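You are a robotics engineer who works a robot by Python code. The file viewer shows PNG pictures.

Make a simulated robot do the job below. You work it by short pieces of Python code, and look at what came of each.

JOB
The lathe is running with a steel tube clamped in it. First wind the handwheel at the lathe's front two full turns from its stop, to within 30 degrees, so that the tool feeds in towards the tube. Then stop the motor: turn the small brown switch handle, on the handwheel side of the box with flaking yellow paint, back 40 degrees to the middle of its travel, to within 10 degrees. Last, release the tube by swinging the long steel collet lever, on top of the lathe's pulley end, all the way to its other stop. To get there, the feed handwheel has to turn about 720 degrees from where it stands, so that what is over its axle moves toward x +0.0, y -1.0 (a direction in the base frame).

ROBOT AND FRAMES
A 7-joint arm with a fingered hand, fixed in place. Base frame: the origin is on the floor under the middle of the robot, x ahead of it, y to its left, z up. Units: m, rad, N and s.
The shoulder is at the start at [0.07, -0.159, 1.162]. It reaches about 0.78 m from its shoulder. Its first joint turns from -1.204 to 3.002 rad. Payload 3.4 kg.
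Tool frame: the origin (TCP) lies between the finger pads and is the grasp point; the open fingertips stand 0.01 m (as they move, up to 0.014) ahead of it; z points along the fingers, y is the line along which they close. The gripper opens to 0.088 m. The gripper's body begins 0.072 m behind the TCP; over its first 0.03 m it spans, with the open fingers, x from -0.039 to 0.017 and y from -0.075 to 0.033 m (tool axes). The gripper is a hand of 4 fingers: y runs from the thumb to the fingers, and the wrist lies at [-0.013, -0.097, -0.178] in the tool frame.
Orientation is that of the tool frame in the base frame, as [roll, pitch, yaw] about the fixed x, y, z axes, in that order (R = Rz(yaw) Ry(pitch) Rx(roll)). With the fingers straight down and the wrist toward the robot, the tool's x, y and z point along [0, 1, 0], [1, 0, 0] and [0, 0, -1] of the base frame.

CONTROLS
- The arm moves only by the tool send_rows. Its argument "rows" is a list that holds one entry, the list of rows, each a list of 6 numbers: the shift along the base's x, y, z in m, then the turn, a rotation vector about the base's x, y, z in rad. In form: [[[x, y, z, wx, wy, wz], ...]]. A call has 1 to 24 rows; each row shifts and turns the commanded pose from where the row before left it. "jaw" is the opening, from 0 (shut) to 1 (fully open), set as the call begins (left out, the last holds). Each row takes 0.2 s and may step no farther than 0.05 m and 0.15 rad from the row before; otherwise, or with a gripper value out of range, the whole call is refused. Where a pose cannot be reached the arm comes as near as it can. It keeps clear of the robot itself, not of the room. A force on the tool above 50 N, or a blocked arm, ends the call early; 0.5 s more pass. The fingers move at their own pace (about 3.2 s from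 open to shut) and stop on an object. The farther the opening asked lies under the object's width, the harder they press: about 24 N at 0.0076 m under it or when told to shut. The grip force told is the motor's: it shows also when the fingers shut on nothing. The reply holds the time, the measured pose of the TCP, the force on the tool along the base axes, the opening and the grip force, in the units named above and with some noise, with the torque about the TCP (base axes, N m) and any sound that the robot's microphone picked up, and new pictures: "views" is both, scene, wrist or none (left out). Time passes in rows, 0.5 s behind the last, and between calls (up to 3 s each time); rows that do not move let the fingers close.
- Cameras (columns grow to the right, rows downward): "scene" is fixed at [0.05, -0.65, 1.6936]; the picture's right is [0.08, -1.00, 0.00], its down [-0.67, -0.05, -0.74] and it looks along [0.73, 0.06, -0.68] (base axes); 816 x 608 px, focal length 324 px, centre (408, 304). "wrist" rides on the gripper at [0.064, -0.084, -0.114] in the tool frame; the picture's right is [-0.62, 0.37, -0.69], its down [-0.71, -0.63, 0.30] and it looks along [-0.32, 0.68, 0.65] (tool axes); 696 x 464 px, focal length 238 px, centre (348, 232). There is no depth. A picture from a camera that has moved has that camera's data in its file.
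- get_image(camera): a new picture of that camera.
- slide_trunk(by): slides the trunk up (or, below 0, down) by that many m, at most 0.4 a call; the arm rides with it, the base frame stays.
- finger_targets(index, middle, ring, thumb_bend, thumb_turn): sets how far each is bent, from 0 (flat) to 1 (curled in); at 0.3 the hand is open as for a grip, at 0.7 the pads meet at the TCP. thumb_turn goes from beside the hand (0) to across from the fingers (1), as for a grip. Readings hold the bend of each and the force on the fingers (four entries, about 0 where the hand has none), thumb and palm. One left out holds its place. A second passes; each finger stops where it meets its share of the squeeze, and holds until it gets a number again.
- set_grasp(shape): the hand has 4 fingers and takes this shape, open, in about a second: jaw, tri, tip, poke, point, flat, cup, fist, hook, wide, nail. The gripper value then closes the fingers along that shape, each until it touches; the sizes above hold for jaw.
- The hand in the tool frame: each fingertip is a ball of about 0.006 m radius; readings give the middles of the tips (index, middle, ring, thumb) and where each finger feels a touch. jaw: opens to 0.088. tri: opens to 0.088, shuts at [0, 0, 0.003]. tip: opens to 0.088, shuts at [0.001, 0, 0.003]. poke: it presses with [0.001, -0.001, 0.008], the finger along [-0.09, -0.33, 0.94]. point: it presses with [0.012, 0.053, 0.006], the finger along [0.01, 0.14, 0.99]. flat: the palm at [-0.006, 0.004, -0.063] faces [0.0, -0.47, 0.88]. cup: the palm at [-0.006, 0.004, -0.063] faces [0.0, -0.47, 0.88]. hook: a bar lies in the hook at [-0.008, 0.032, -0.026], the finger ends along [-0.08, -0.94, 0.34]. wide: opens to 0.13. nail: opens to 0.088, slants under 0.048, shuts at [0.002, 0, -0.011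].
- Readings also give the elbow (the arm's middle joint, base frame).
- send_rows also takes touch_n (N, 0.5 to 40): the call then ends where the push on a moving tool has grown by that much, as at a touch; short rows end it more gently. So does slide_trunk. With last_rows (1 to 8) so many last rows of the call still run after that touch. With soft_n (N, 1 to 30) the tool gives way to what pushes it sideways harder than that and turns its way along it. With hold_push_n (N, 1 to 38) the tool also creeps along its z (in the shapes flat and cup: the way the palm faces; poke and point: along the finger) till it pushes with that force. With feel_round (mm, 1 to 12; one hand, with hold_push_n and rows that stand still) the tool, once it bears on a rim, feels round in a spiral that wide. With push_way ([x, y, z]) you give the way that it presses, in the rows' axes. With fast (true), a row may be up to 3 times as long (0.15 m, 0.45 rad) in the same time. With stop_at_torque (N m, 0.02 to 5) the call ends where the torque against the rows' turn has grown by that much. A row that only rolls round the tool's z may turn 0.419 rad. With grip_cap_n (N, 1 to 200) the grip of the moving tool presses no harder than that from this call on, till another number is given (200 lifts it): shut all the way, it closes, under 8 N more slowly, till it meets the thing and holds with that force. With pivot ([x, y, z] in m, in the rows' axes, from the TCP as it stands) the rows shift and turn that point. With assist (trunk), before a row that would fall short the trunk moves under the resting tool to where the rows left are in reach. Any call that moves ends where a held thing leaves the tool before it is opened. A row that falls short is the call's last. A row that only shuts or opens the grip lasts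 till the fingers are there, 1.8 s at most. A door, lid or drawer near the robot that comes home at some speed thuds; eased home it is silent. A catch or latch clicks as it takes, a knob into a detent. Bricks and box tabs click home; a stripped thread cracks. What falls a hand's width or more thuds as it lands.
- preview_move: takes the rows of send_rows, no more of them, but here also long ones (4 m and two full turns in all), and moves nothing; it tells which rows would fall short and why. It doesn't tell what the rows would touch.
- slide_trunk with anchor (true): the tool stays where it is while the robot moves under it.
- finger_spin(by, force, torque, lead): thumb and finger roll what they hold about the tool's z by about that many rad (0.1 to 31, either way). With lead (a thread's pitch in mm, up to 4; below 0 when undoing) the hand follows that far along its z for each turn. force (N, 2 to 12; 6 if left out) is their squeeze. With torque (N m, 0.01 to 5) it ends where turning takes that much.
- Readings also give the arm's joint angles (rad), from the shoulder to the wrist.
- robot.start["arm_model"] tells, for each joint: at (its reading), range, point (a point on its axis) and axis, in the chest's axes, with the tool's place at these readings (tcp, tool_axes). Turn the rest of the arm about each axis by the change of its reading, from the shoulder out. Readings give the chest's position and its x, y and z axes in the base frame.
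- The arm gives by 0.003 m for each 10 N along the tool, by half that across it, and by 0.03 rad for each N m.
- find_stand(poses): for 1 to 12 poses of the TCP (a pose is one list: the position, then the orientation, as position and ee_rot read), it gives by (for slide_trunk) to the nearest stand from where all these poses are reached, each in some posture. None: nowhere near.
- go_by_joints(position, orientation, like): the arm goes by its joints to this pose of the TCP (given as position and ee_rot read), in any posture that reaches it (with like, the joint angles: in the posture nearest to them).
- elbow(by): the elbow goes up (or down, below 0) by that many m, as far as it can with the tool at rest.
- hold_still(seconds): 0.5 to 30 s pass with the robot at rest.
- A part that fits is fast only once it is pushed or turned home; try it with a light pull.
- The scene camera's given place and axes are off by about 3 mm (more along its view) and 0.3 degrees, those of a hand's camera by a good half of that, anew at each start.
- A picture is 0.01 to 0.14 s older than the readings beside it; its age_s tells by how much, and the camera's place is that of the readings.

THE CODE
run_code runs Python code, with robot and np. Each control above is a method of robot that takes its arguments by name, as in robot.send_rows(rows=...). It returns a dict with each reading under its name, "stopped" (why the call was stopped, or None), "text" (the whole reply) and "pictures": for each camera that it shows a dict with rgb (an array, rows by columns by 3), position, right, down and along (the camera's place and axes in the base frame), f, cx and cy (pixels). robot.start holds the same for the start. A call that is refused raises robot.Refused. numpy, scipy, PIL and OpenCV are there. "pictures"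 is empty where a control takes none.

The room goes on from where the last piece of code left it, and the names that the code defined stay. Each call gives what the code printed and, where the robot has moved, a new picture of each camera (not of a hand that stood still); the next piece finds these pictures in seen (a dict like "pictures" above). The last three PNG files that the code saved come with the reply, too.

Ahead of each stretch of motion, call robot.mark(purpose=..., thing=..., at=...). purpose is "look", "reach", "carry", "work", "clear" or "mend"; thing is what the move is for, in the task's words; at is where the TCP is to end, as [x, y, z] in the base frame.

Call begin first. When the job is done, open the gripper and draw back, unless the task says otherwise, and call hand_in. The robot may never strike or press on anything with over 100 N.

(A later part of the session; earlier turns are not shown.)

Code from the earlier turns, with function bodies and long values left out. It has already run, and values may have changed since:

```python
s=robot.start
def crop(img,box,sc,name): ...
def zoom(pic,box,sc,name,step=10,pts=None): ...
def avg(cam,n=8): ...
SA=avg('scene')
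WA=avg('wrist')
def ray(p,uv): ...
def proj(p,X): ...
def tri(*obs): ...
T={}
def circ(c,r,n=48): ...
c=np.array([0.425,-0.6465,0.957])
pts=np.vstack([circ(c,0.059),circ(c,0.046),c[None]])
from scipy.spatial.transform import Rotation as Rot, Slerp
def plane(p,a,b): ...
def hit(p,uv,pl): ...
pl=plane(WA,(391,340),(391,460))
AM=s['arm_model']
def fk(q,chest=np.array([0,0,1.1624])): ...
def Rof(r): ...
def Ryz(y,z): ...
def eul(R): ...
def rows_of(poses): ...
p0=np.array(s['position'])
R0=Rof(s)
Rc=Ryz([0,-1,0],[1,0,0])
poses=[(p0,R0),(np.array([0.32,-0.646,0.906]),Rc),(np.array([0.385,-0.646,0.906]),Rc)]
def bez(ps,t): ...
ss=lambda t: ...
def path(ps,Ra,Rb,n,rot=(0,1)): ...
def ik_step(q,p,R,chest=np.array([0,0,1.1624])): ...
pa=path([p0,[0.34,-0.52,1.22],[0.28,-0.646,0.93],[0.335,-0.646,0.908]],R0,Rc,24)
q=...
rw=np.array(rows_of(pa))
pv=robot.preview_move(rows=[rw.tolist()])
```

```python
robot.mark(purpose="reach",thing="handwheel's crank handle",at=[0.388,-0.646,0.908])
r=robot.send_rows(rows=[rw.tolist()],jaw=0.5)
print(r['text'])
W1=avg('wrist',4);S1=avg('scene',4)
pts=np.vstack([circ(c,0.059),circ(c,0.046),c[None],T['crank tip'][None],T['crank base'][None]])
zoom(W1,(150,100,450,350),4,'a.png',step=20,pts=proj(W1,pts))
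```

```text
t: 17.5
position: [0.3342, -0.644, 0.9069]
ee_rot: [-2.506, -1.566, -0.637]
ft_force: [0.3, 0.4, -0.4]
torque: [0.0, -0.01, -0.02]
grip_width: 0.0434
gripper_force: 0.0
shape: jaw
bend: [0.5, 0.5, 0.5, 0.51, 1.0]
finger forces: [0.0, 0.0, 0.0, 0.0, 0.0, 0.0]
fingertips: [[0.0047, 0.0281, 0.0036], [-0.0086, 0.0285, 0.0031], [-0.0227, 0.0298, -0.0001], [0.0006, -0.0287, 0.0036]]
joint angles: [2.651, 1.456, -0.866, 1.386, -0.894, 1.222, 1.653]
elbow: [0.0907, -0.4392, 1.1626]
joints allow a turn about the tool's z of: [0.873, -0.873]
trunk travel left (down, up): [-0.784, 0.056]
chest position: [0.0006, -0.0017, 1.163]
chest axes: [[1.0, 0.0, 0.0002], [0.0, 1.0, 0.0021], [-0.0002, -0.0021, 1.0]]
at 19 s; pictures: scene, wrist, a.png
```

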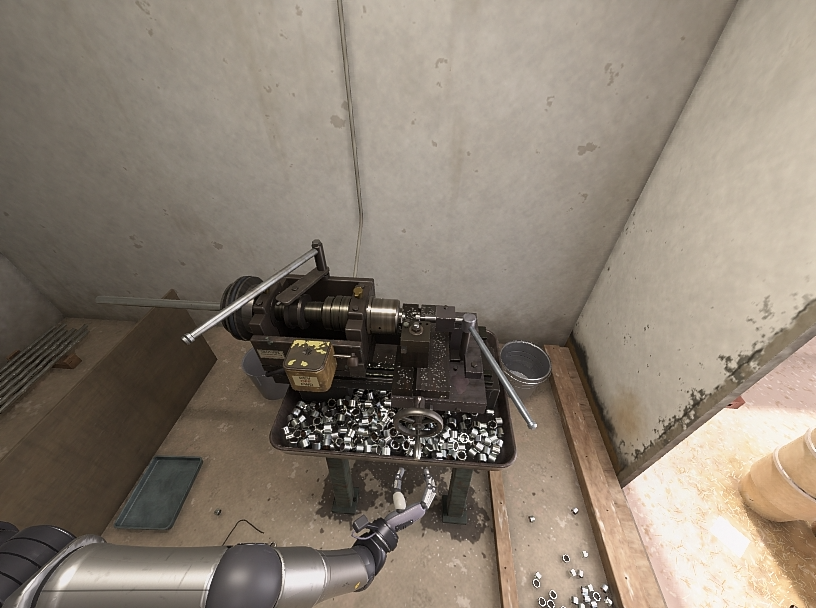

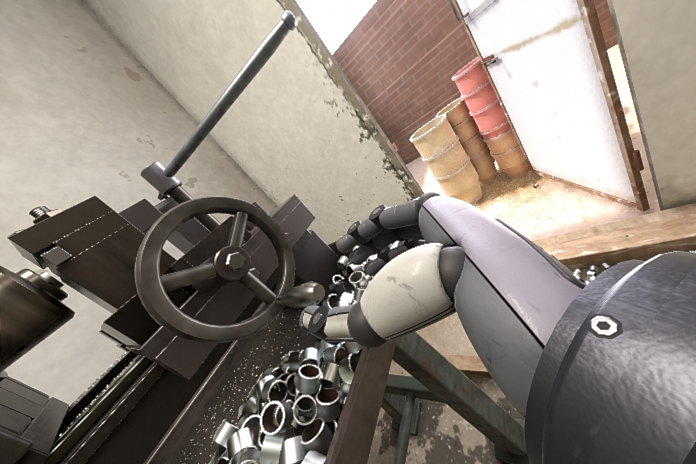

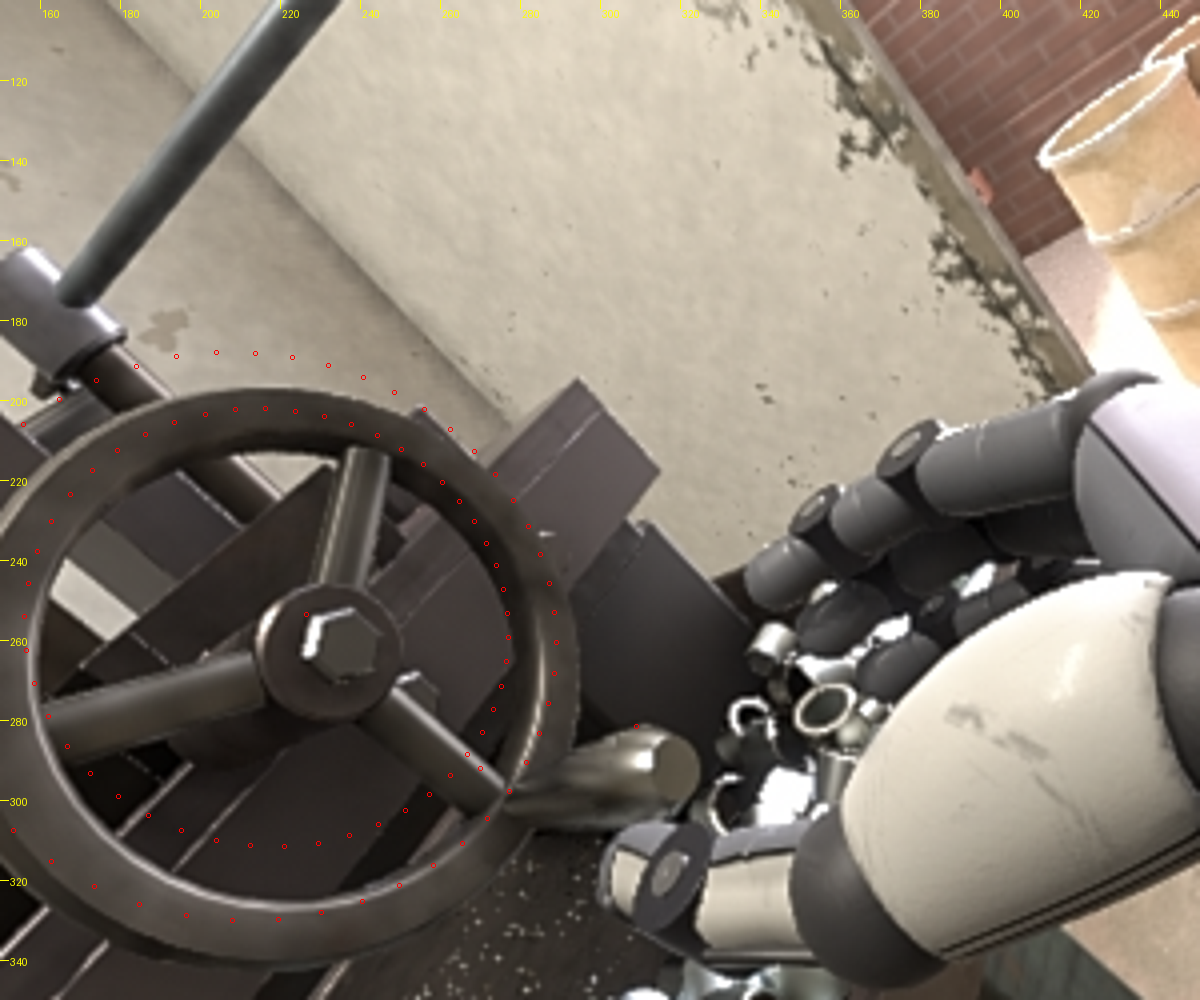

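```python
print(W1['position'],W1['along'])
for k,o in {'hub':((418,426),(290,389),(233,262.5)),'tip':((417,459),(264.8,414.3),(319,292.5)),'base':((417.6,435.5),(278,388),(280,301))}.items():
    print(k,tri((SA,o[0]),(WA,o[1]),(W1,o[2])),tri((SA,o[0]),(W1,o[2])),tri((WA,o[1]),(W1,o[2])))
tips=np.array(r['position'])+np.array(r['fingertips'])@Rof(r).T
print(tips)
g=lambda p,gm=0.7:dict(p,rgb=255*(np.asarray(p['rgb'])/255.)**gm)
zoom(g(W1),(125,185,385,350),5,'a.png',pts=proj(W1,tips))
zoom(g(S1),(380,400,460,520),9,'b.png',pts=proj(S1,tips))
```

```text
[ 0.2201 -0.5597  0.9722] [ 0.6526 -0.683  -0.328 ]
hub (array([ 0.4276, -0.6467,  0.9493]), [array([ 0.7, -0.3]), array([-1.3, -0.5]), array([-0.3, -2.2])]) (array([ 0.4273, -0.6453,  0.948 ]), [array([0., 0.]), array([-0.1,  0.1])]) (array([ 0.4289, -0.6482,  0.9488]), [array([-0.7, -0.8]), array([ 0.8, -2.7])])
tip (array([ 0.3702, -0.6491,  0.8949]), [array([0.9, 0.5]), array([-1.5, -1.2]), array([-1.5, -3.6])]) (array([ 0.3718, -0.6476,  0.8919]), [array([0.3, 0.3]), array([-1. ,  0.7])]) (array([ 0.3708, -0.6514,  0.893 ]), [array([-1. , -1.2]), array([ 0.9, -4.4])])
base (array([ 0.426 , -0.6473,  0.8965]), [array([0.8, 0.9]), array([-1. , -1.4]), array([-1.5, -2.8])]) (array([ 0.4292, -0.6463,  0.893 ]), [array([0.4, 0.3]), array([-1.2,  0.9])]) (array([ 0.4254, -0.6489,  0.8951]), [array([-0.9, -0.9]), array([ 0.8, -3.4])])
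[[ 0.3378 -0.6721  0.9115]
 [ 0.3372 -0.6725  0.8982]
 [ 0.334  -0.6737  0.8841]
 [ 0.3378 -0.6153  0.9076]]
at 19 s; pictures: a.png, b.png
```

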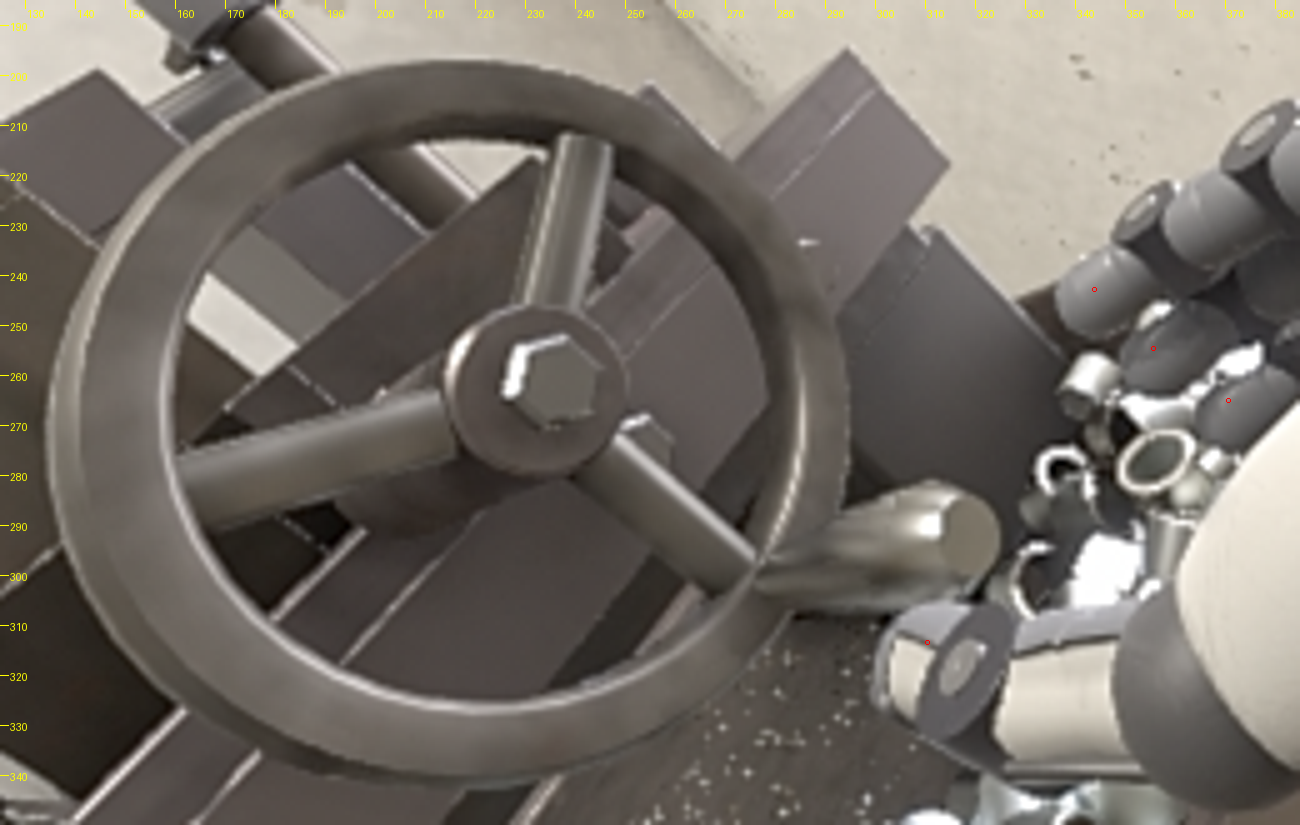

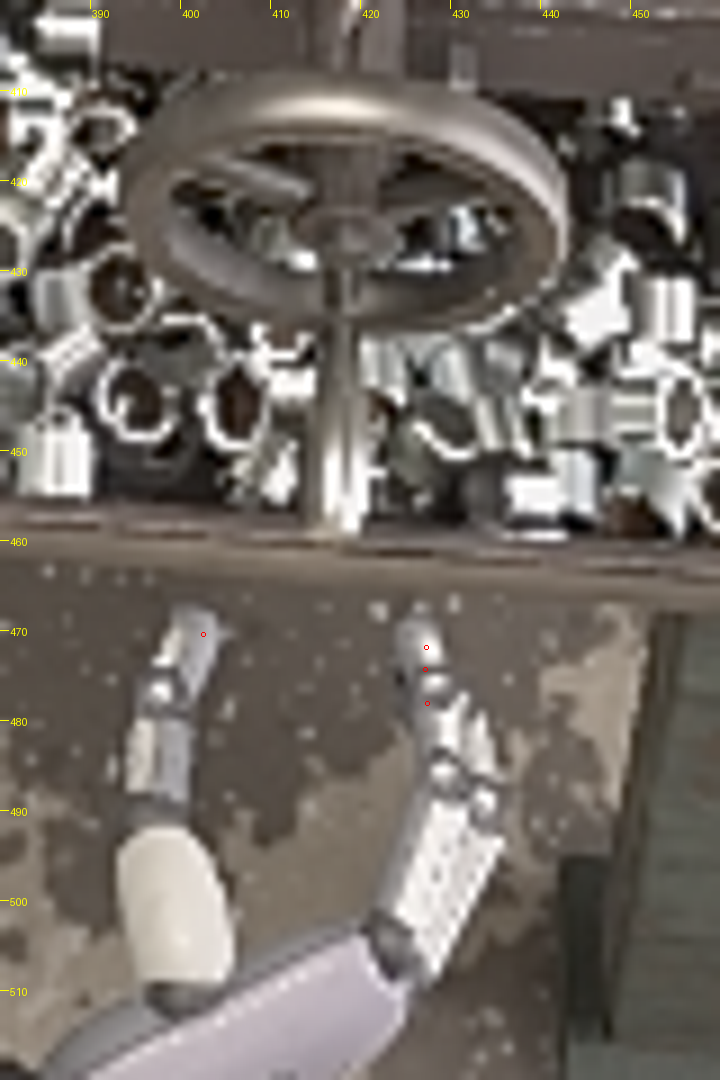

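```python
from scipy.optimize import least_squares
outer=[(141,265),(146,239),(219,197),(295,271),(217,340),(285,233),(253,204.4),(265,326),(165,319),(179,208)]
inner=[(157,269),(221,327.8),(219,207.4),(286.6,269),(165,237),(181,313)]
for X in (0.425,0.429,0.433):
    pl=([X,0,0],np.array([1.,0,0]))
    for nm,L in (('o',outer),('i',inner)):
        Q=np.array([hit(W1,u,pl) for u in L])[:,1:]
        f=least_squares(lambda v:np.linalg.norm(Q-v[:2],axis=1)-v[2],[-0.646,0.95,0.05])
        cc=np.r_[X,f.x[:2]];pp=proj(SA,circ(cc,f.x[2],360))
        print(X,nm,f.x,np.abs(f.fun).max().round(4),pp.min(0),pp.max(0))
for y in (-0.645,-0.647,-0.649):
    pl=([0,y,0],np.array([0,1.,0]))
    print(y,'tip',hit(W1,(319,292.5),pl),'hub',hit(W1,(233,263),pl),'nut',hit(W1,(237,261.5),pl))
```

```text
0.425 o [-0.6451  0.9475  0.0594] 0.0009 [393.3815 414.4391] [442.7197 438.4365]
0.425 i [-0.6442  0.9478  0.0503] 0.0004 [396.7899 416.3864] [438.495  436.6728]
0.429 o [-0.6468  0.947   0.0606] 0.0009 [393.7763 412.7279] [443.8845 437.2432]
0.429 i [-0.6458  0.9473  0.0512] 0.0004 [397.2369 414.7204] [439.593  435.4443]
0.433 o [-0.6484  0.9465  0.0618] 0.0009 [394.1678 411.0277] [445.0401 436.0613]
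0.433 i [-0.6475  0.9468  0.0522] 0.0004 [397.6803 413.0655] [440.6824 434.2272]
-0.645 tip [ 0.3655 -0.645   0.8947] hub [ 0.4272 -0.645   0.9477] nut [ 0.4197 -0.645   0.9471]
-0.647 tip [ 0.369  -0.647   0.8929] hub [ 0.4321 -0.647   0.9471] nut [ 0.4244 -0.647   0.9465]
-0.649 tip [ 0.3724 -0.649   0.891 ] hub [ 0.4369 -0.649   0.9465] nut [ 0.429  -0.649   0.9459]
at 19 s; pictures: none, as the robot has not moved
```

```python
def brief(r):
    print({k:v for k,v in r.items() if k not in('text','pictures','chest axes','trunk travel left (down, up)')})
pm=np.array(r['position'])
tgt=np.array([0.393,-0.6465,0.8942])
robot.mark(purpose="reach",thing="handwheel's crank handle",at=tgt.tolist())
pa=path([pm,[0.355,-0.6465,0.8942],tgt],Rc,Rc,6)
r=robot.send_rows(rows=[rows_of(pa)],jaw=0.36,views='wrist');brief(r)
W2=r['pictures']['wrist']
if r['stopped'] is None and np.linalg.norm(r['ft_force'])<3:
    r=robot.send_rows(rows=[[[0]*6]*4],jaw=0.0,grip_cap_n=16);brief(r)
W3=avg('wrist',3)
zoom(g(W2),(200,150,480,370),4,'a.png',step=20);zoom(g(W3),(200,150,480,370),4,'b.png',step=20)
```

```text
{'stopped': None, 't': 20.4, 'position': [0.3928, -0.647, 0.896], 'ee_rot': [-2.506, -1.566, -0.637], 'ft_force': [0.7, -0.1, -0.7], 'torque': [0.01, -0.02, -0.02], 'grip_width': 0.0317, 'gripper_force': 0.1, 'shape': 'jaw', 'bend': [0.56, 0.56, 0.55, 0.56, 1.0], 'finger forces': [0.1, 0.1, 0.0, 0.1, 0.0, 0.0], 'fingertips': [[0.0052, 0.0216, 0.0032], [-0.009, 0.0227, 0.0024], [-0.0229, 0.0215, 0.0006], [-0.0001, -0.0213, 0.0032]], 'joint angles': [2.646, 1.655, -0.501, 1.241, -1.052, 0.958, 1.475], 'elbow': [0.0744, -0.4345, 1.1201], "joints allow a turn about the tool's z of": [0.873, -0.524], 'chest position': [0.0008, -0.0017, 1.1631]}
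{'stopped': None, 't': 22.7, 'position': [0.3935, -0.645, 0.8957], 'ee_rot': [-2.506, -1.566, -0.637], 'ft_force': [1.8, -0.1, 0.4], 'mean force': [0.52, -0.24, 0.07], 'torque': [0.01, 0.02, -0.04], 'grip_width': 0.0115, 'gripper_force': 11.7, 'shape': 'jaw', 'bend': [0.65, 0.64, 0.68, 0.67, 1.0], 'finger forces': [5.5, 4.5, 0.1, 0.0, 9.7, 0.0], 'fingertips': [[0.0064, 0.0115, 0.0027], [-0.0091, 0.0121, 0.0028], [-0.0234, 0.0083, 0.0003], [0.0009, -0.0092, 0.0022]], 'touch': [[0.0029, 0.0096, 0.0031], [-0.0059, 0.0107, 0.0031], None, [0.0002, -0.0054, 0.0021]], 'joint angles': [2.649, 1.655, -0.501, 1.241, -1.052, 0.956, 1.473], 'elbow': [0.0757, -0.4353, 1.1169], "joints allow a turn about the tool's z of": [0.873, -0.524], 'chest position': [0.001, -0.0016, 1.1631]}
at 23 s; pictures: scene, wrist, a.png, b.png
```

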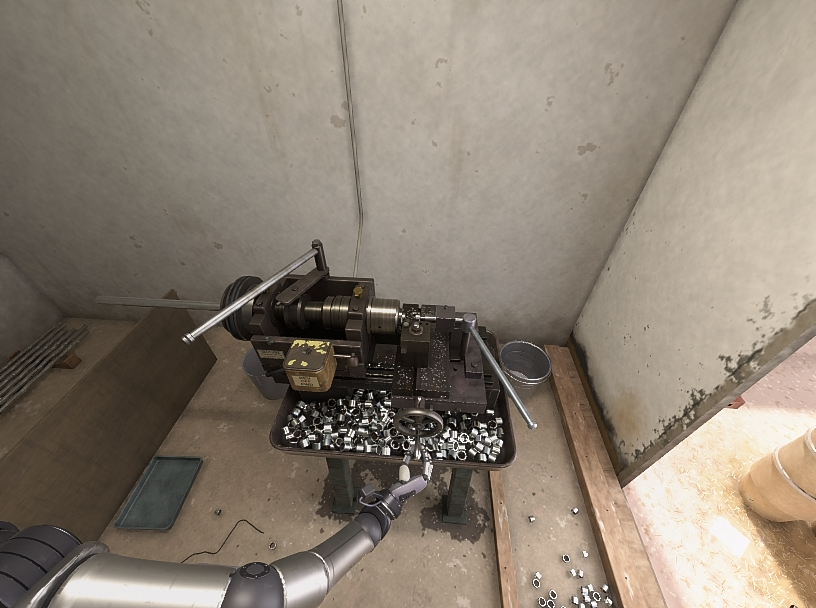

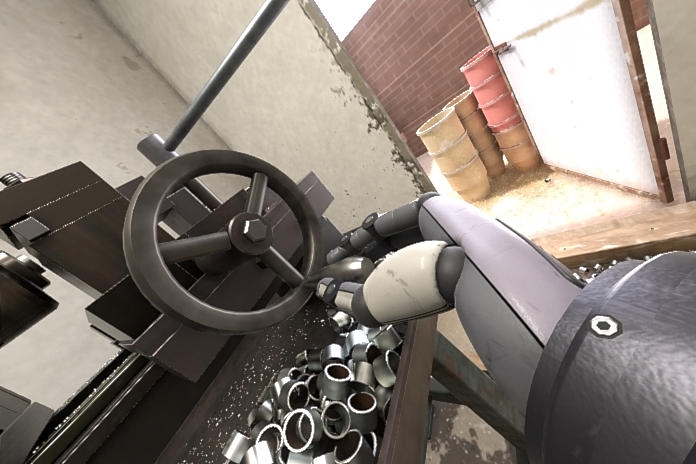

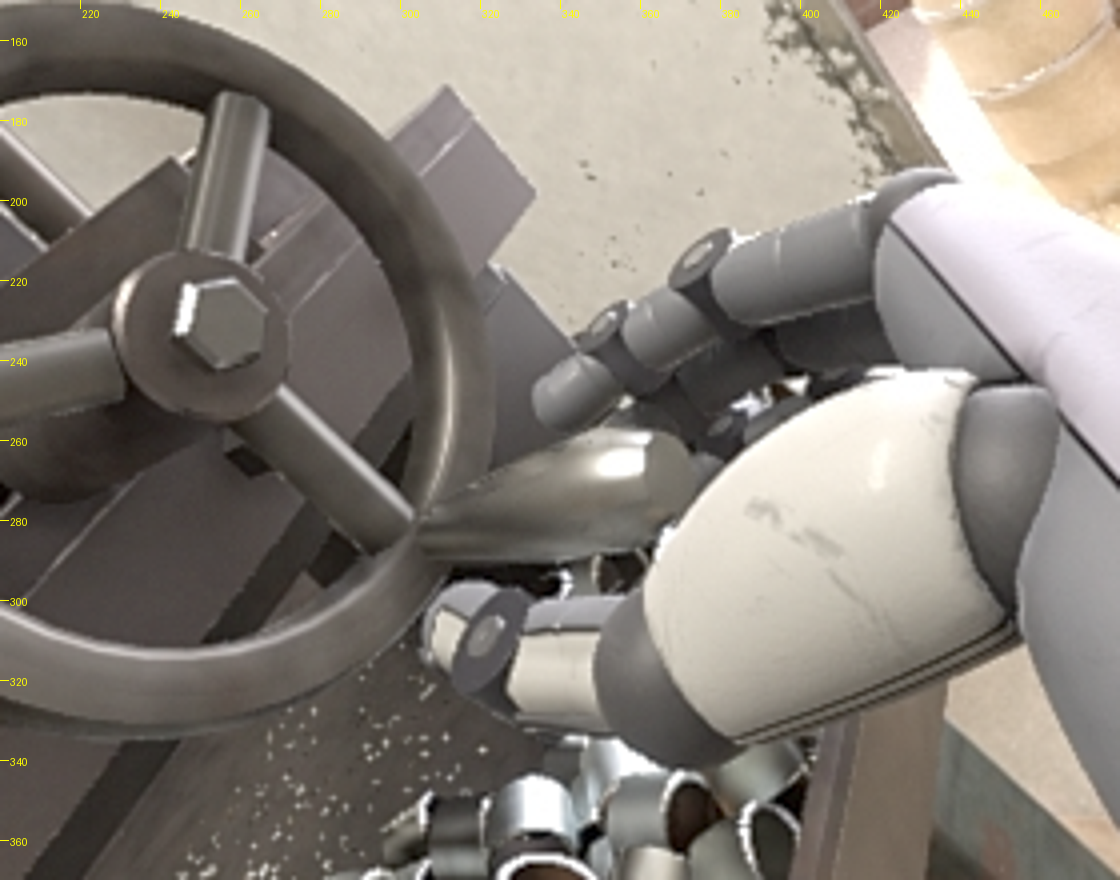

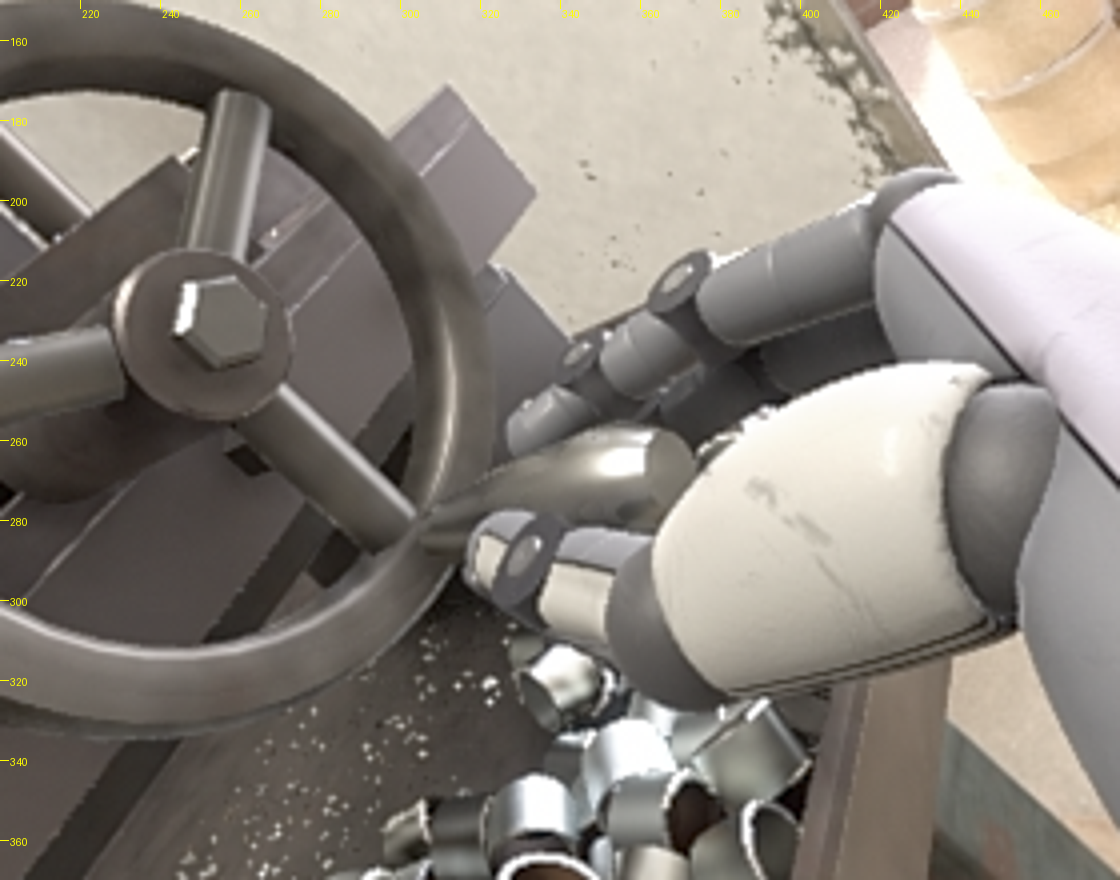

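```python
RC=0.0545
def arc(a0,a1,n,R=None):
    R=R or RC
    A=np.radians(np.linspace(a0,a1,n+1))
    return rows_of([(np.array([0,R*np.sin(a),-R*np.cos(a)]),Rc) for a in A])
pg=np.array([0.393,-0.6455,0.8955]);cen=pg+[0,0,RC]
def st(r):
    d=np.array(r['position'])-cen
    print('ang',np.degrees(np.arctan2(d[1],-d[2])).round(1),'rad',np.hypot(d[1],d[2]).round(4),{k:r.get(k) for k in('stopped','position','ft_force','torque','grip_width','gripper_force','finger forces','touch','joint angles')})
    for l in r['text'].split('\n'):
        if 'sound' in l or 'hear' in l: print(l)
robot.mark(purpose="work",thing="feed handwheel",at=pg.tolist())
r=robot.send_rows(rows=[arc(0,120,12)]);st(r)
```

```text
ang 120.4 rad 0.0554 {'stopped': 'stopped in row 12: the held thing left the tool; the commanded pose is now the measured one', 'position': [0.3942, -0.5977, 0.978], 'ft_force': [0.6, -2.0, -0.5], 'torque': [-0.03, -0.01, -0.01], 'grip_width': 0.0054, 'gripper_force': 15.7, 'finger forces': [0.0, 0.0, 1.7, 0.1, 0.0, 0.0], 'touch': [None, None, [-0.025, 0.0022, -0.0003], None], 'joint angles': [2.618, 1.138, -0.801, 1.709, -0.644, 1.262, 1.557]}
at 26 s; pictures: scene, wrist
```

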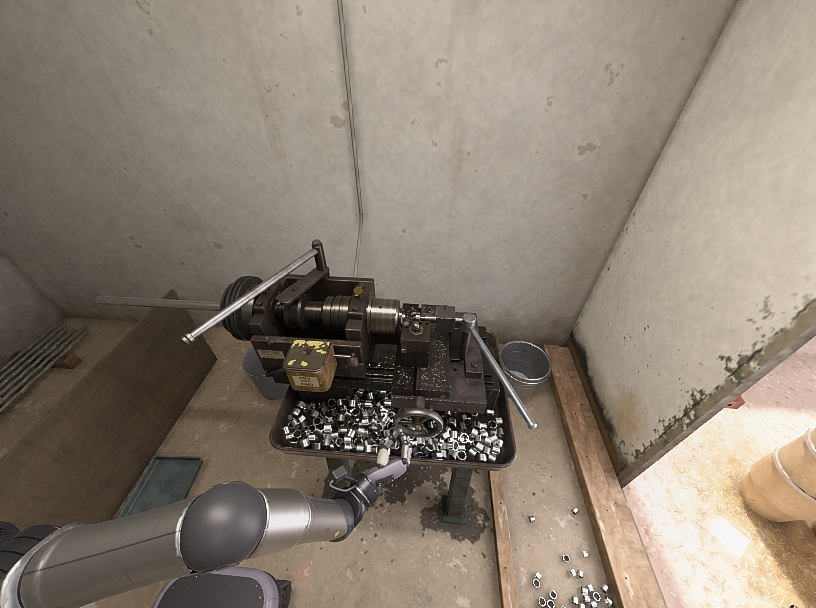

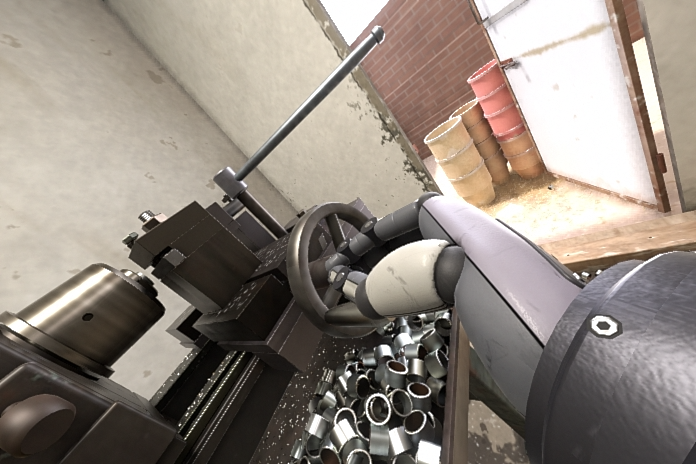

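```python
brief(r)
W4=avg('wrist',4);S4=avg('scene',4)
C=np.array([0.428,-0.646,0.948])
def crank(a,x): return np.array([x,C[1]+RC*np.sin(np.radians(a)),C[2]-RC*np.cos(np.radians(a))])
pts=np.array([crank(a,x) for a in (80,90,100) for x in (0.428,0.369)])
zoom(g(W4,0.55),(270,190,450,350),6,'a.png',pts=proj(W4,pts))
zoom(g(S4),(365,395,455,490),10,'b.png',pts=proj(S4,pts))
zoom(g(W4,0.6),(0,320,200,464),6,'c.png')
```

```text
{'stopped': 'stopped in row 12: the held thing left the tool; the commanded pose is now the measured one', 't': 26.1, 'position': [0.3942, -0.5977, 0.978], 'ee_rot': [-2.837, -1.566, -0.306], 'ft_force': [0.6, -2.0, -0.5], 'torque': [-0.03, -0.01, -0.01], 'grip_width': 0.0054, 'gripper_force': 15.7, 'shape': 'jaw', 'bend': [0.7, 0.71, 0.7, 0.72, 1.0], 'finger forces': [0.0, 0.0, 1.7, 0.1, 0.0, 0.0], 'fingertips': [[0.0042, 0.0073, 0.0017], [-0.0093, 0.0059, 0.0018], [-0.023, 0.0065, 0.0002], [0.0008, 0.0018, -0.0001]], 'touch': [None, None, [-0.025, 0.0022, -0.0003], None], 'joint angles': [2.618, 1.138, -0.801, 1.709, -0.644, 1.262, 1.557], 'elbow': [0.1379, -0.4191, 1.2381], "joints allow a turn about the tool's z of": [1.047, -1.571], 'chest position': [0.0009, -0.0017, 1.1631], 'stopped in row 12': 'the held thing left the tool; the commanded pose is now the measured one'}
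at 30 s; pictures: a.png, b.png, c.png
```

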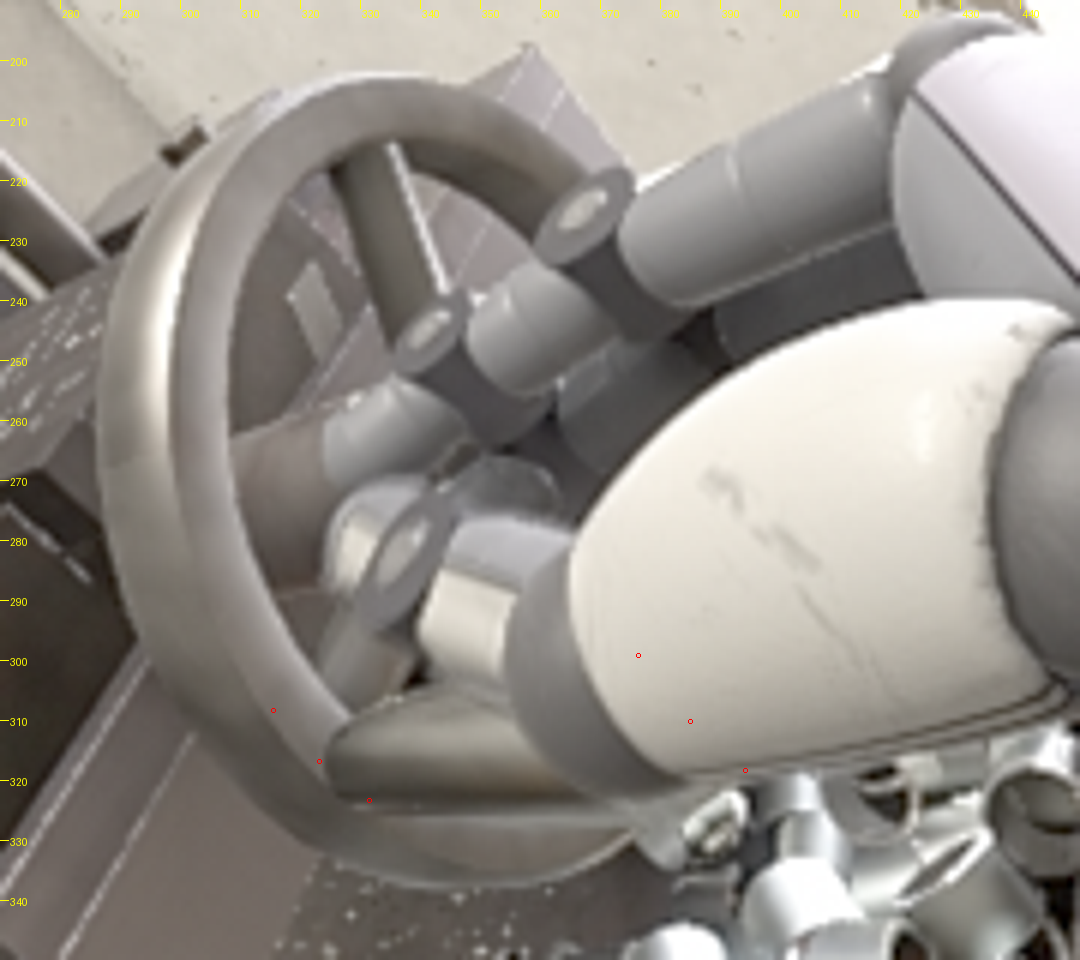

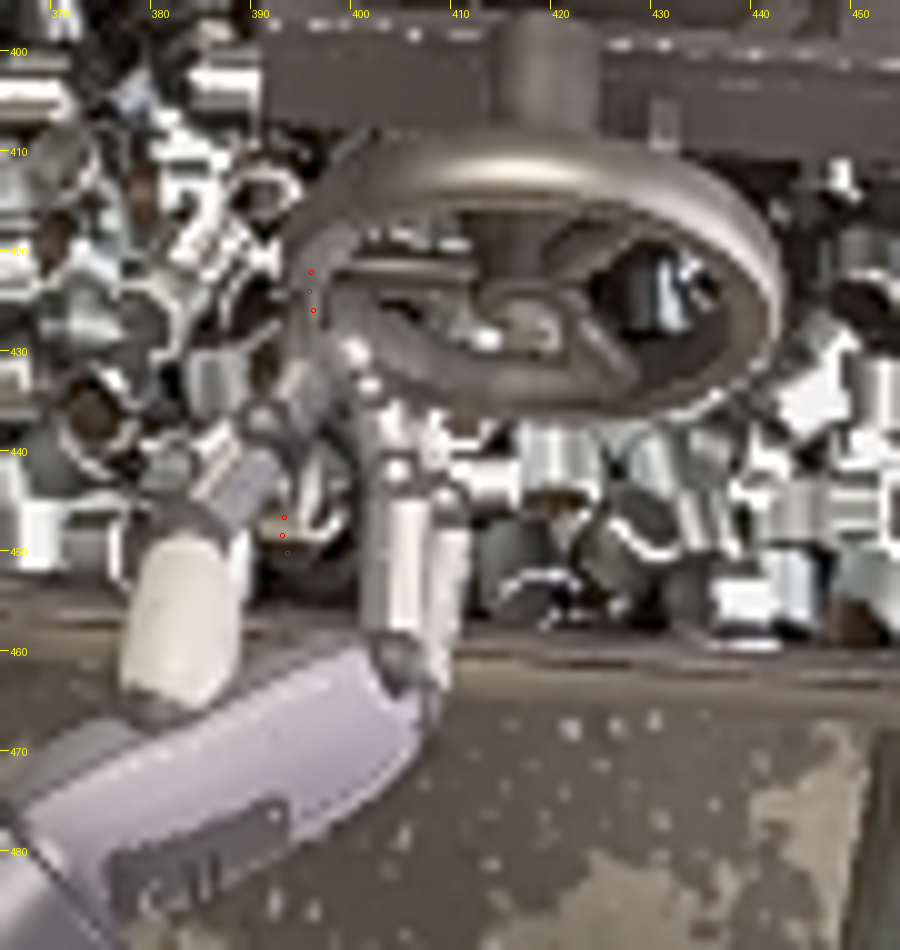

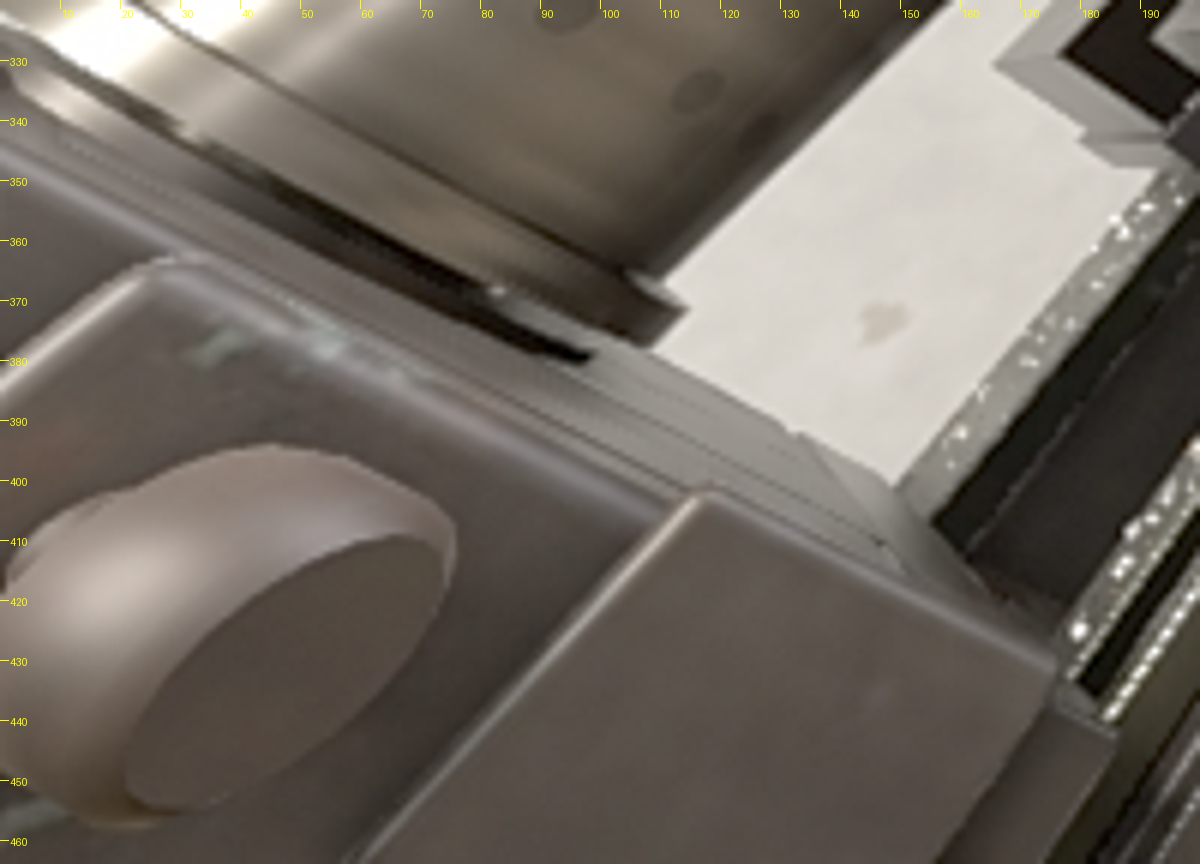

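```python
pm=np.array(r['position']);Rm=Rof(r)
def tool(X): return (X-pm)@Rm
H={'idx DIP':((402,433.8),(342.5,247)),'idx PIP':((404.7,442.3),(369,228)),'idx MCP':((404.7,461),(434,209)),
'th IP':((391,437),(338,283.5)),'th MCP':((384,449),(373,300)),'th base':((382.5,464),(443,274))}
for k,(a,b) in H.items():
    X,e=tri((S4,a),(W4,b));print(k,tool(X),e)
zoom(g(S4),(315,420,425,525),10,'a.png',pts=proj(S4,np.array([W4['position']])))
zoom(g(W4,0.7),(300,170,600,420),4,'b.png',step=20)
```

```text
idx DIP [ 0.0096  0.0141 -0.0099] [array([0.5, 0.8]), array([-3.,  1.])]
idx PIP [ 0.0112  0.0219 -0.0299] [array([0.5, 1.2]), array([-4.1,  1.1])]
idx MCP [ 0.0059  0.0245 -0.0684] [array([0.2, 1.7]), array([-6.5,  1. ])]
th IP [ 0.0023 -0.0108 -0.0148] [array([0.3, 0.4]), array([-1.8,  0.7])]
th MCP [-0.0018 -0.0231 -0.0417] [array([0.4, 0.8]), array([-3.7,  1.1])]
th base [ 0.0051 -0.0216 -0.0777] [array([0.1, 1.6]), array([-9. ,  0.6])]
at 30 s; pictures: a.png, b.png
```

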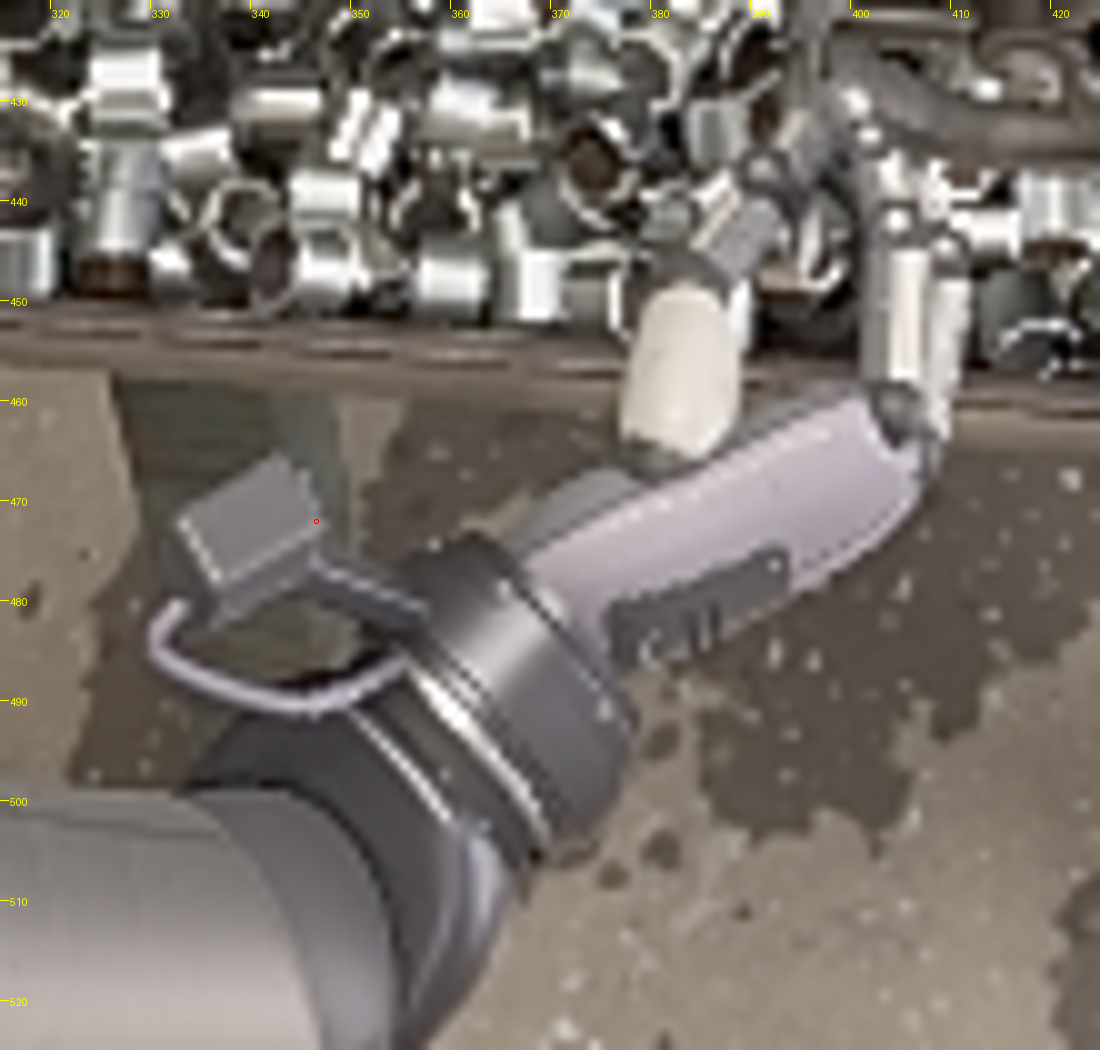

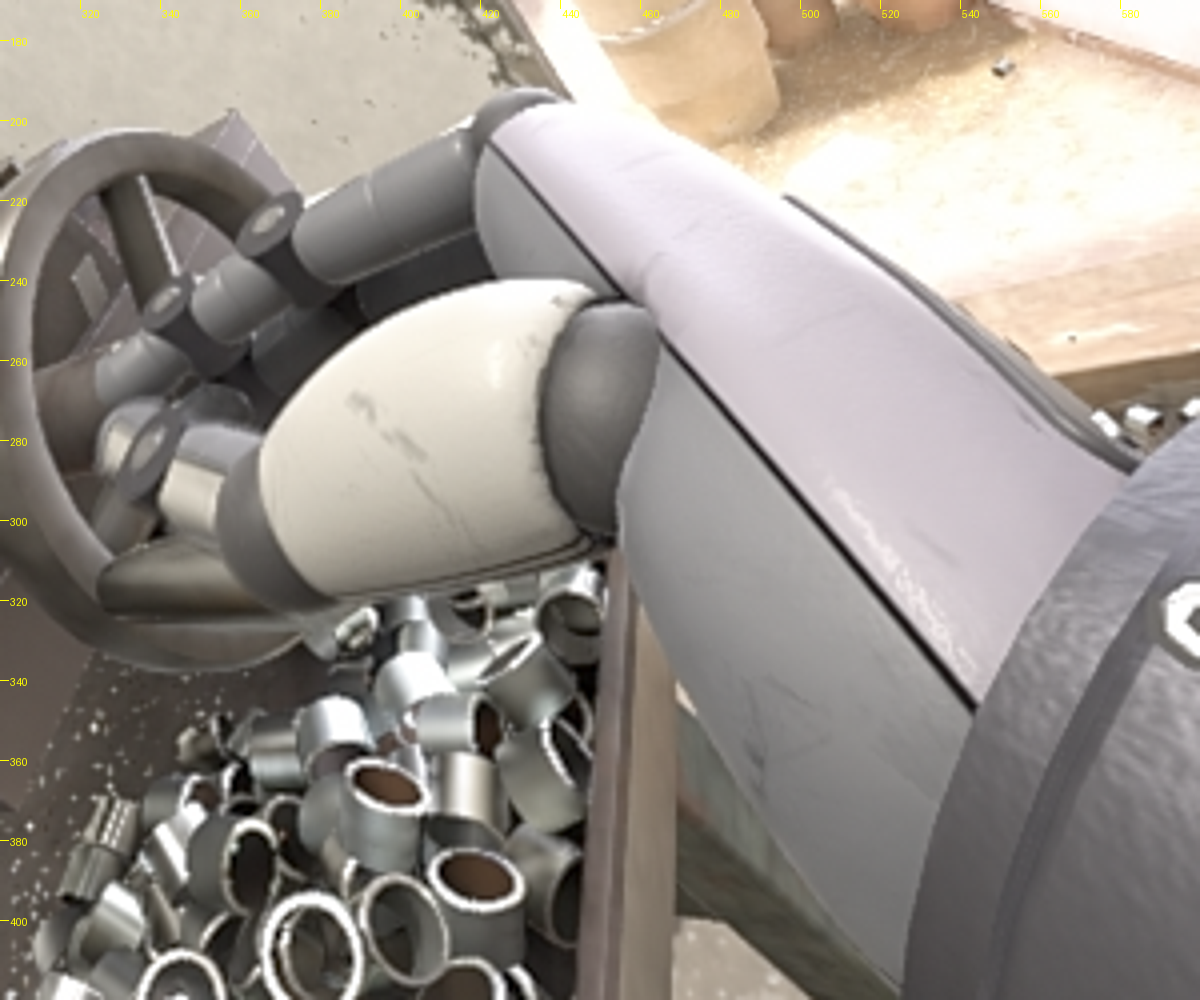

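```python
print('hub',tri((W1,(233,263)),(W3,(252.3,233.3)),(SA,(418,426))))
print('nut',tri((W1,(237,261.5)),(W3,(257,230.5))))
print('tip',tri((W1,(319,292.5)),(W3,(368,268))))
# rim face fit over W1 and W4
o4=[(298.5,255),(336,203),(304,220),(303,290),(318,318),(352,337),(360,210)]
def res(v):
    pl=([v[0],0,0],np.array([1.,0,0]))
    Q=np.array([hit(W1,u,pl) for u in outer]+[hit(W4,u,pl) for u in o4])[:,1:]
    return np.linalg.norm(Q-v[1:3],axis=1)-v[3]
f=least_squares(res,[0.428,-0.646,0.947,0.06]);print(f.x,f.fun.round(4))
th=np.radians(60);Rl=Ryz([0,-1,0],[np.cos(th),0,-np.sin(th)])
caps=[((0.005,0.0245,-0.066),(0.005,0.022,-0.029),0.007),((0.005,0.022,-0.029),(0.005,0.014,-0.009),0.0065),((0.005,0.014,-0.009),(0.004,0.007,0.002),0.0055),
((0.003,-0.022,-0.076),(0,-0.023,-0.038),0.011),((0,-0.023,-0.038),(0,-0.011,-0.013),0.007),((0,-0.011,-0.013),(0.001,0.002,0),0.006),
((0,0.025,-0.0518),(0,-0.02,-0.0758),0.0)]
caps2=[((Rl@a)[1:],(Rl@b)[1:],r_) for a,b,r_ in caps]
def gap(h):
    out=[]
    for a,b,r_ in caps2:
        t=np.clip((h-a)@(b-a)/((b-a)@(b-a)),0,1);d=h-a-t*(b-a);out.append((np.linalg.norm(d)-r_-0.007,d/np.linalg.norm(d)))
    return min(out,key=lambda x:x[0])
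for z in np.arange(0.054,0.008,-0.003):
    print('%.3f'%z,''.join('o' if gap(np.array([y,z]))[0]>0 else '.' for y in np.arange(-0.014,0.0141,0.001)))
def hrel(a,b=0.006,c_=0.0155,h0=(-0.001,0.031),k=1.5):
    t=np.array([np.cos(a),np.sin(a)]);u=np.array([t[0],k*t[1]]);u/=np.linalg.norm(u)
    h=np.array(h0)-np.array([b,c_])*u
    h[0]-=0.1*(h[1]-h0[1])
    return h
ck=lambda a:RC*np.array([np.sin(a),-np.cos(a)])
for k in (1,1.5,2.5):
  for off in ([0,0],[0.003,0],[-0.003,0],[0,0.004],[0,-0.004]):
    w=np.radians(100);worst=[];lag=[]
    for a in np.radians(np.arange(90,451,5)):
        Pp=ck(a)-hrel(a,k=k)+off;n=0
        while gap(ck(w)-Pp)[0]<0 and n<300 and gap(ck(w)-Pp)[1]@[np.cos(w),np.sin(w)]>0.5: w+=0.003;n+=1
        worst.append(gap(ck(w)-Pp)[0]);lag.append(np.degrees(a-w))
    print(k,off,'max squeeze mm',round(-min(worst)*1000,1),'at',90+5*np.argmin(worst),'lag',round(min(lag)),round(max(lag)))
```

```text
hub (array([ 0.4271, -0.6456,  0.9476]), [array([ 0.6, -0.4]), array([-1.7,  0.9]), array([0.2, 0.2])])
nut (array([ 0.4113, -0.6415,  0.948 ]), [array([0.1, 0.1]), array([-0.2, -0.1])])
tip (array([ 0.362 , -0.643 ,  0.8967]), [array([-0.1, -0.2]), array([0.1, 0.2])])
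[ 0.4206 -0.6436  0.9484  0.0586] [-0.0005  0.0002 -0.0011 -0.0006 -0.     -0.0007 -0.0006  0.0003 -0.0006 -0.0017 -0.001   0.0004  0.0021  0.0003  0.0009  0.0002  0.0023]
0.054 .............................
0.051 .............................
0.048 .............oooooo..........
0.045 ......ooooooooooooo..........
0.042 .....oooooooooooooo..........
0.039 ......ooooooooooooo..........
0.036 ......ooooooooooooo..........
0.033 ......ooooooooooooo..........
0.030 ......oooooooooooooo.........
0.027 ........oooooooooo...........
0.024 .........oooooooo............
0.021 ..........ooooo..............
0.018 ............o................
0.015 .............................
0.012 .............................
0.009 .............................
1 [0, 0] max squeeze mm 7.0 at 250 lag -10 211
1 [0.003, 0] max squeeze mm 6.2 at 245 lag -10 217
1 [-0.003, 0] max squeeze mm 10.9 at 435 lag -10 34
1 [0, 0.004] max squeeze mm 12.4 at 330 lag -10 147
1 [0, -0.004] max squeeze mm 5.8 at 240 lag -10 212
1.5 [0, 0] max squeeze mm 6.2 at 245 lag -10 216
1.5 [0.003, 0] max squeeze mm 6.8 at 240 lag -10 217
1.5 [-0.003, 0] max squeeze mm 10.1 at 435 lag -10 36
1.5 [0, 0.004] max squeeze mm 6.7 at 255 lag -10 215
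1.5 [0, -0.004] max squeeze mm 5.9 at 240 lag -10 212
2.5 [0, 0] max squeeze mm 5.9 at 245 lag -10 216
2.5 [0.003, 0] max squeeze mm 6.0 at 240 lag -10 218
2.5 [-0.003, 0] max squeeze mm 11.7 at 430 lag -10 39
2.5 [0, 0.004] max squeeze mm 5.9 at 250 lag -10 215
2.5 [0, -0.004] max squeeze mm 6.5 at 235 lag -10 217
at 30 s; pictures: none, as the robot has not moved
```

```python
G=np.array([[y,z] for y in np.arange(-0.014,0.0141,0.0005) for z in np.arange(0.012,0.055,0.0005) if gap(np.array([y,z]))[0]>0])
def hsup(a): return G[np.argmin(G@[np.cos(a),np.sin(a)])]
def hrel(a,sig=22):
    d=np.arange(-60,61,3.);w=np.exp(-d*d/2/sig**2)
    return sum(wi*hsup(a+np.radians(di)) for wi,di in zip(w,d))/w.sum()
def contacts(h):
    out=[]
    for a,b,r_ in caps2:
        t=np.clip((h-a)@(b-a)/((b-a)@(b-a)),0,1);d=h-a-t*(b-a);n=np.linalg.norm(d)
        if n-r_-0.007<0: out.append((r_+0.007-n,d/n))
    return out
def sim(sig,off,mu=0.8,F0=3,K=3000):
    A=np.radians(np.arange(90,451,3.));w=np.radians(92);hp=None;Fm=[];lag=[]
    for a in A:
        Pp=ck(a)-HT[sig][int(round(np.degrees(a)))]+off
        if hp is None: hp=ck(w)-Pp
        w0=w
        for n in range(200):
            h=ck(w)-Pp;F=np.zeros(2)
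            for pen,nn in contacts(h):
                tt=np.array([-nn[1],nn[0]]);slip=(h-hp)@tt-0.007*(w-w0)
                F+=K*pen*(nn-mu*np.tanh(slip/1e-4)*tt)
            if F@[np.cos(w),np.sin(w)]>F0: w+=0.002
            else: break
        hp=h;Fm.append(np.linalg.norm(F));lag.append(np.degrees(a-w))
    return round(max(Fm),1),90+3*int(np.argmax(Fm)),round(min(lag)),round(max(lag))
HT={sg:{a:hrel(np.radians(a),sg) for a in range(90,451,3)} for sg in (12,20,30)}
for sg in HT:
    print(sg,[sim(sg,np.array(o)) for o in ([0,0],[0.003,0],[-0.003,0],[0,0.004],[0,-0.004])])
```

```text
12 [(np.float64(10.9), 105, -2, 3), (np.float64(25.8), 249, -7, 202), (np.float64(36.8), 450, -7, 8), (np.float64(13.4), 330, -5, 7), (np.float64(28.6), 255, -2, 192)]
20 [(np.float64(13.3), 261, -2, 5), (np.float64(24.7), 249, -5, 204), (np.float64(36.2), 450, -5, 8), (np.float64(14.1), 330, -3, 8), (np.float64(29.1), 252, -2, 196)]
30 [(np.float64(16.7), 258, -2, 6), (np.float64(27.2), 249, -4, 207), (np.float64(35.7), 450, -3, 7), (np.float64(14.3), 330, -2, 10), (np.float64(26.7), 252, -2, 199)]
at 30 s; pictures: none, as the robot has not moved
```

```python
def hrel(a,sig=22,V=None):
    d=np.arange(-60,61,3.);w=np.exp(-d*d/2/sig**2)
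    return sum(wi*V[np.argmin(V@[np.cos(a+np.radians(di)),np.sin(a+np.radians(di))])] for wi,di in zip(w,d))/w.sum()
cands={'A':[(-0.002,0.018),(0.003,0.028),(0.000,0.047),(-0.006,0.044),(-0.007,0.030)],
'B':[(-0.003,0.018),(0.001,0.027),(-0.002,0.046),(-0.005,0.045),(-0.006,0.028)],
'C':[(-0.003,0.018),(0.002,0.027),(-0.001,0.048),(-0.005,0.046),(-0.006,0.028)]}
for k_,V in cands.items():
    HT[k_]={a:hrel(np.radians(a),22,np.array(V)) for a in range(90,451,3)}
    print(k_,[tuple(map(float,sim(k_,np.array(o),K=2000))) for o in ([0,0],[0.003,0],[-0.003,0],[0,0.004],[0,-0.004])])
```

```text
A [(16.7, 255.0, -2.0, 207.0), (16.6, 246.0, -3.0, 214.0), (16.9, 267.0, -2.0, 196.0), (18.1, 261.0, -2.0, 207.0), (17.5, 243.0, -2.0, 208.0)]
B [(15.8, 249.0, -2.0, 211.0), (15.3, 243.0, -6.0, 218.0), (19.1, 258.0, -2.0, 204.0), (16.8, 258.0, -6.0, 211.0), (15.5, 243.0, -2.0, 213.0)]
C [(17.6, 249.0, -2.0, 209.0), (15.6, 240.0, -6.0, 216.0), (19.1, 258.0, -2.0, 202.0), (16.1, 258.0, -4.0, 209.0), (16.1, 234.0, -2.0, 211.0)]
at 30 s; pictures: none, as the robot has not moved
```

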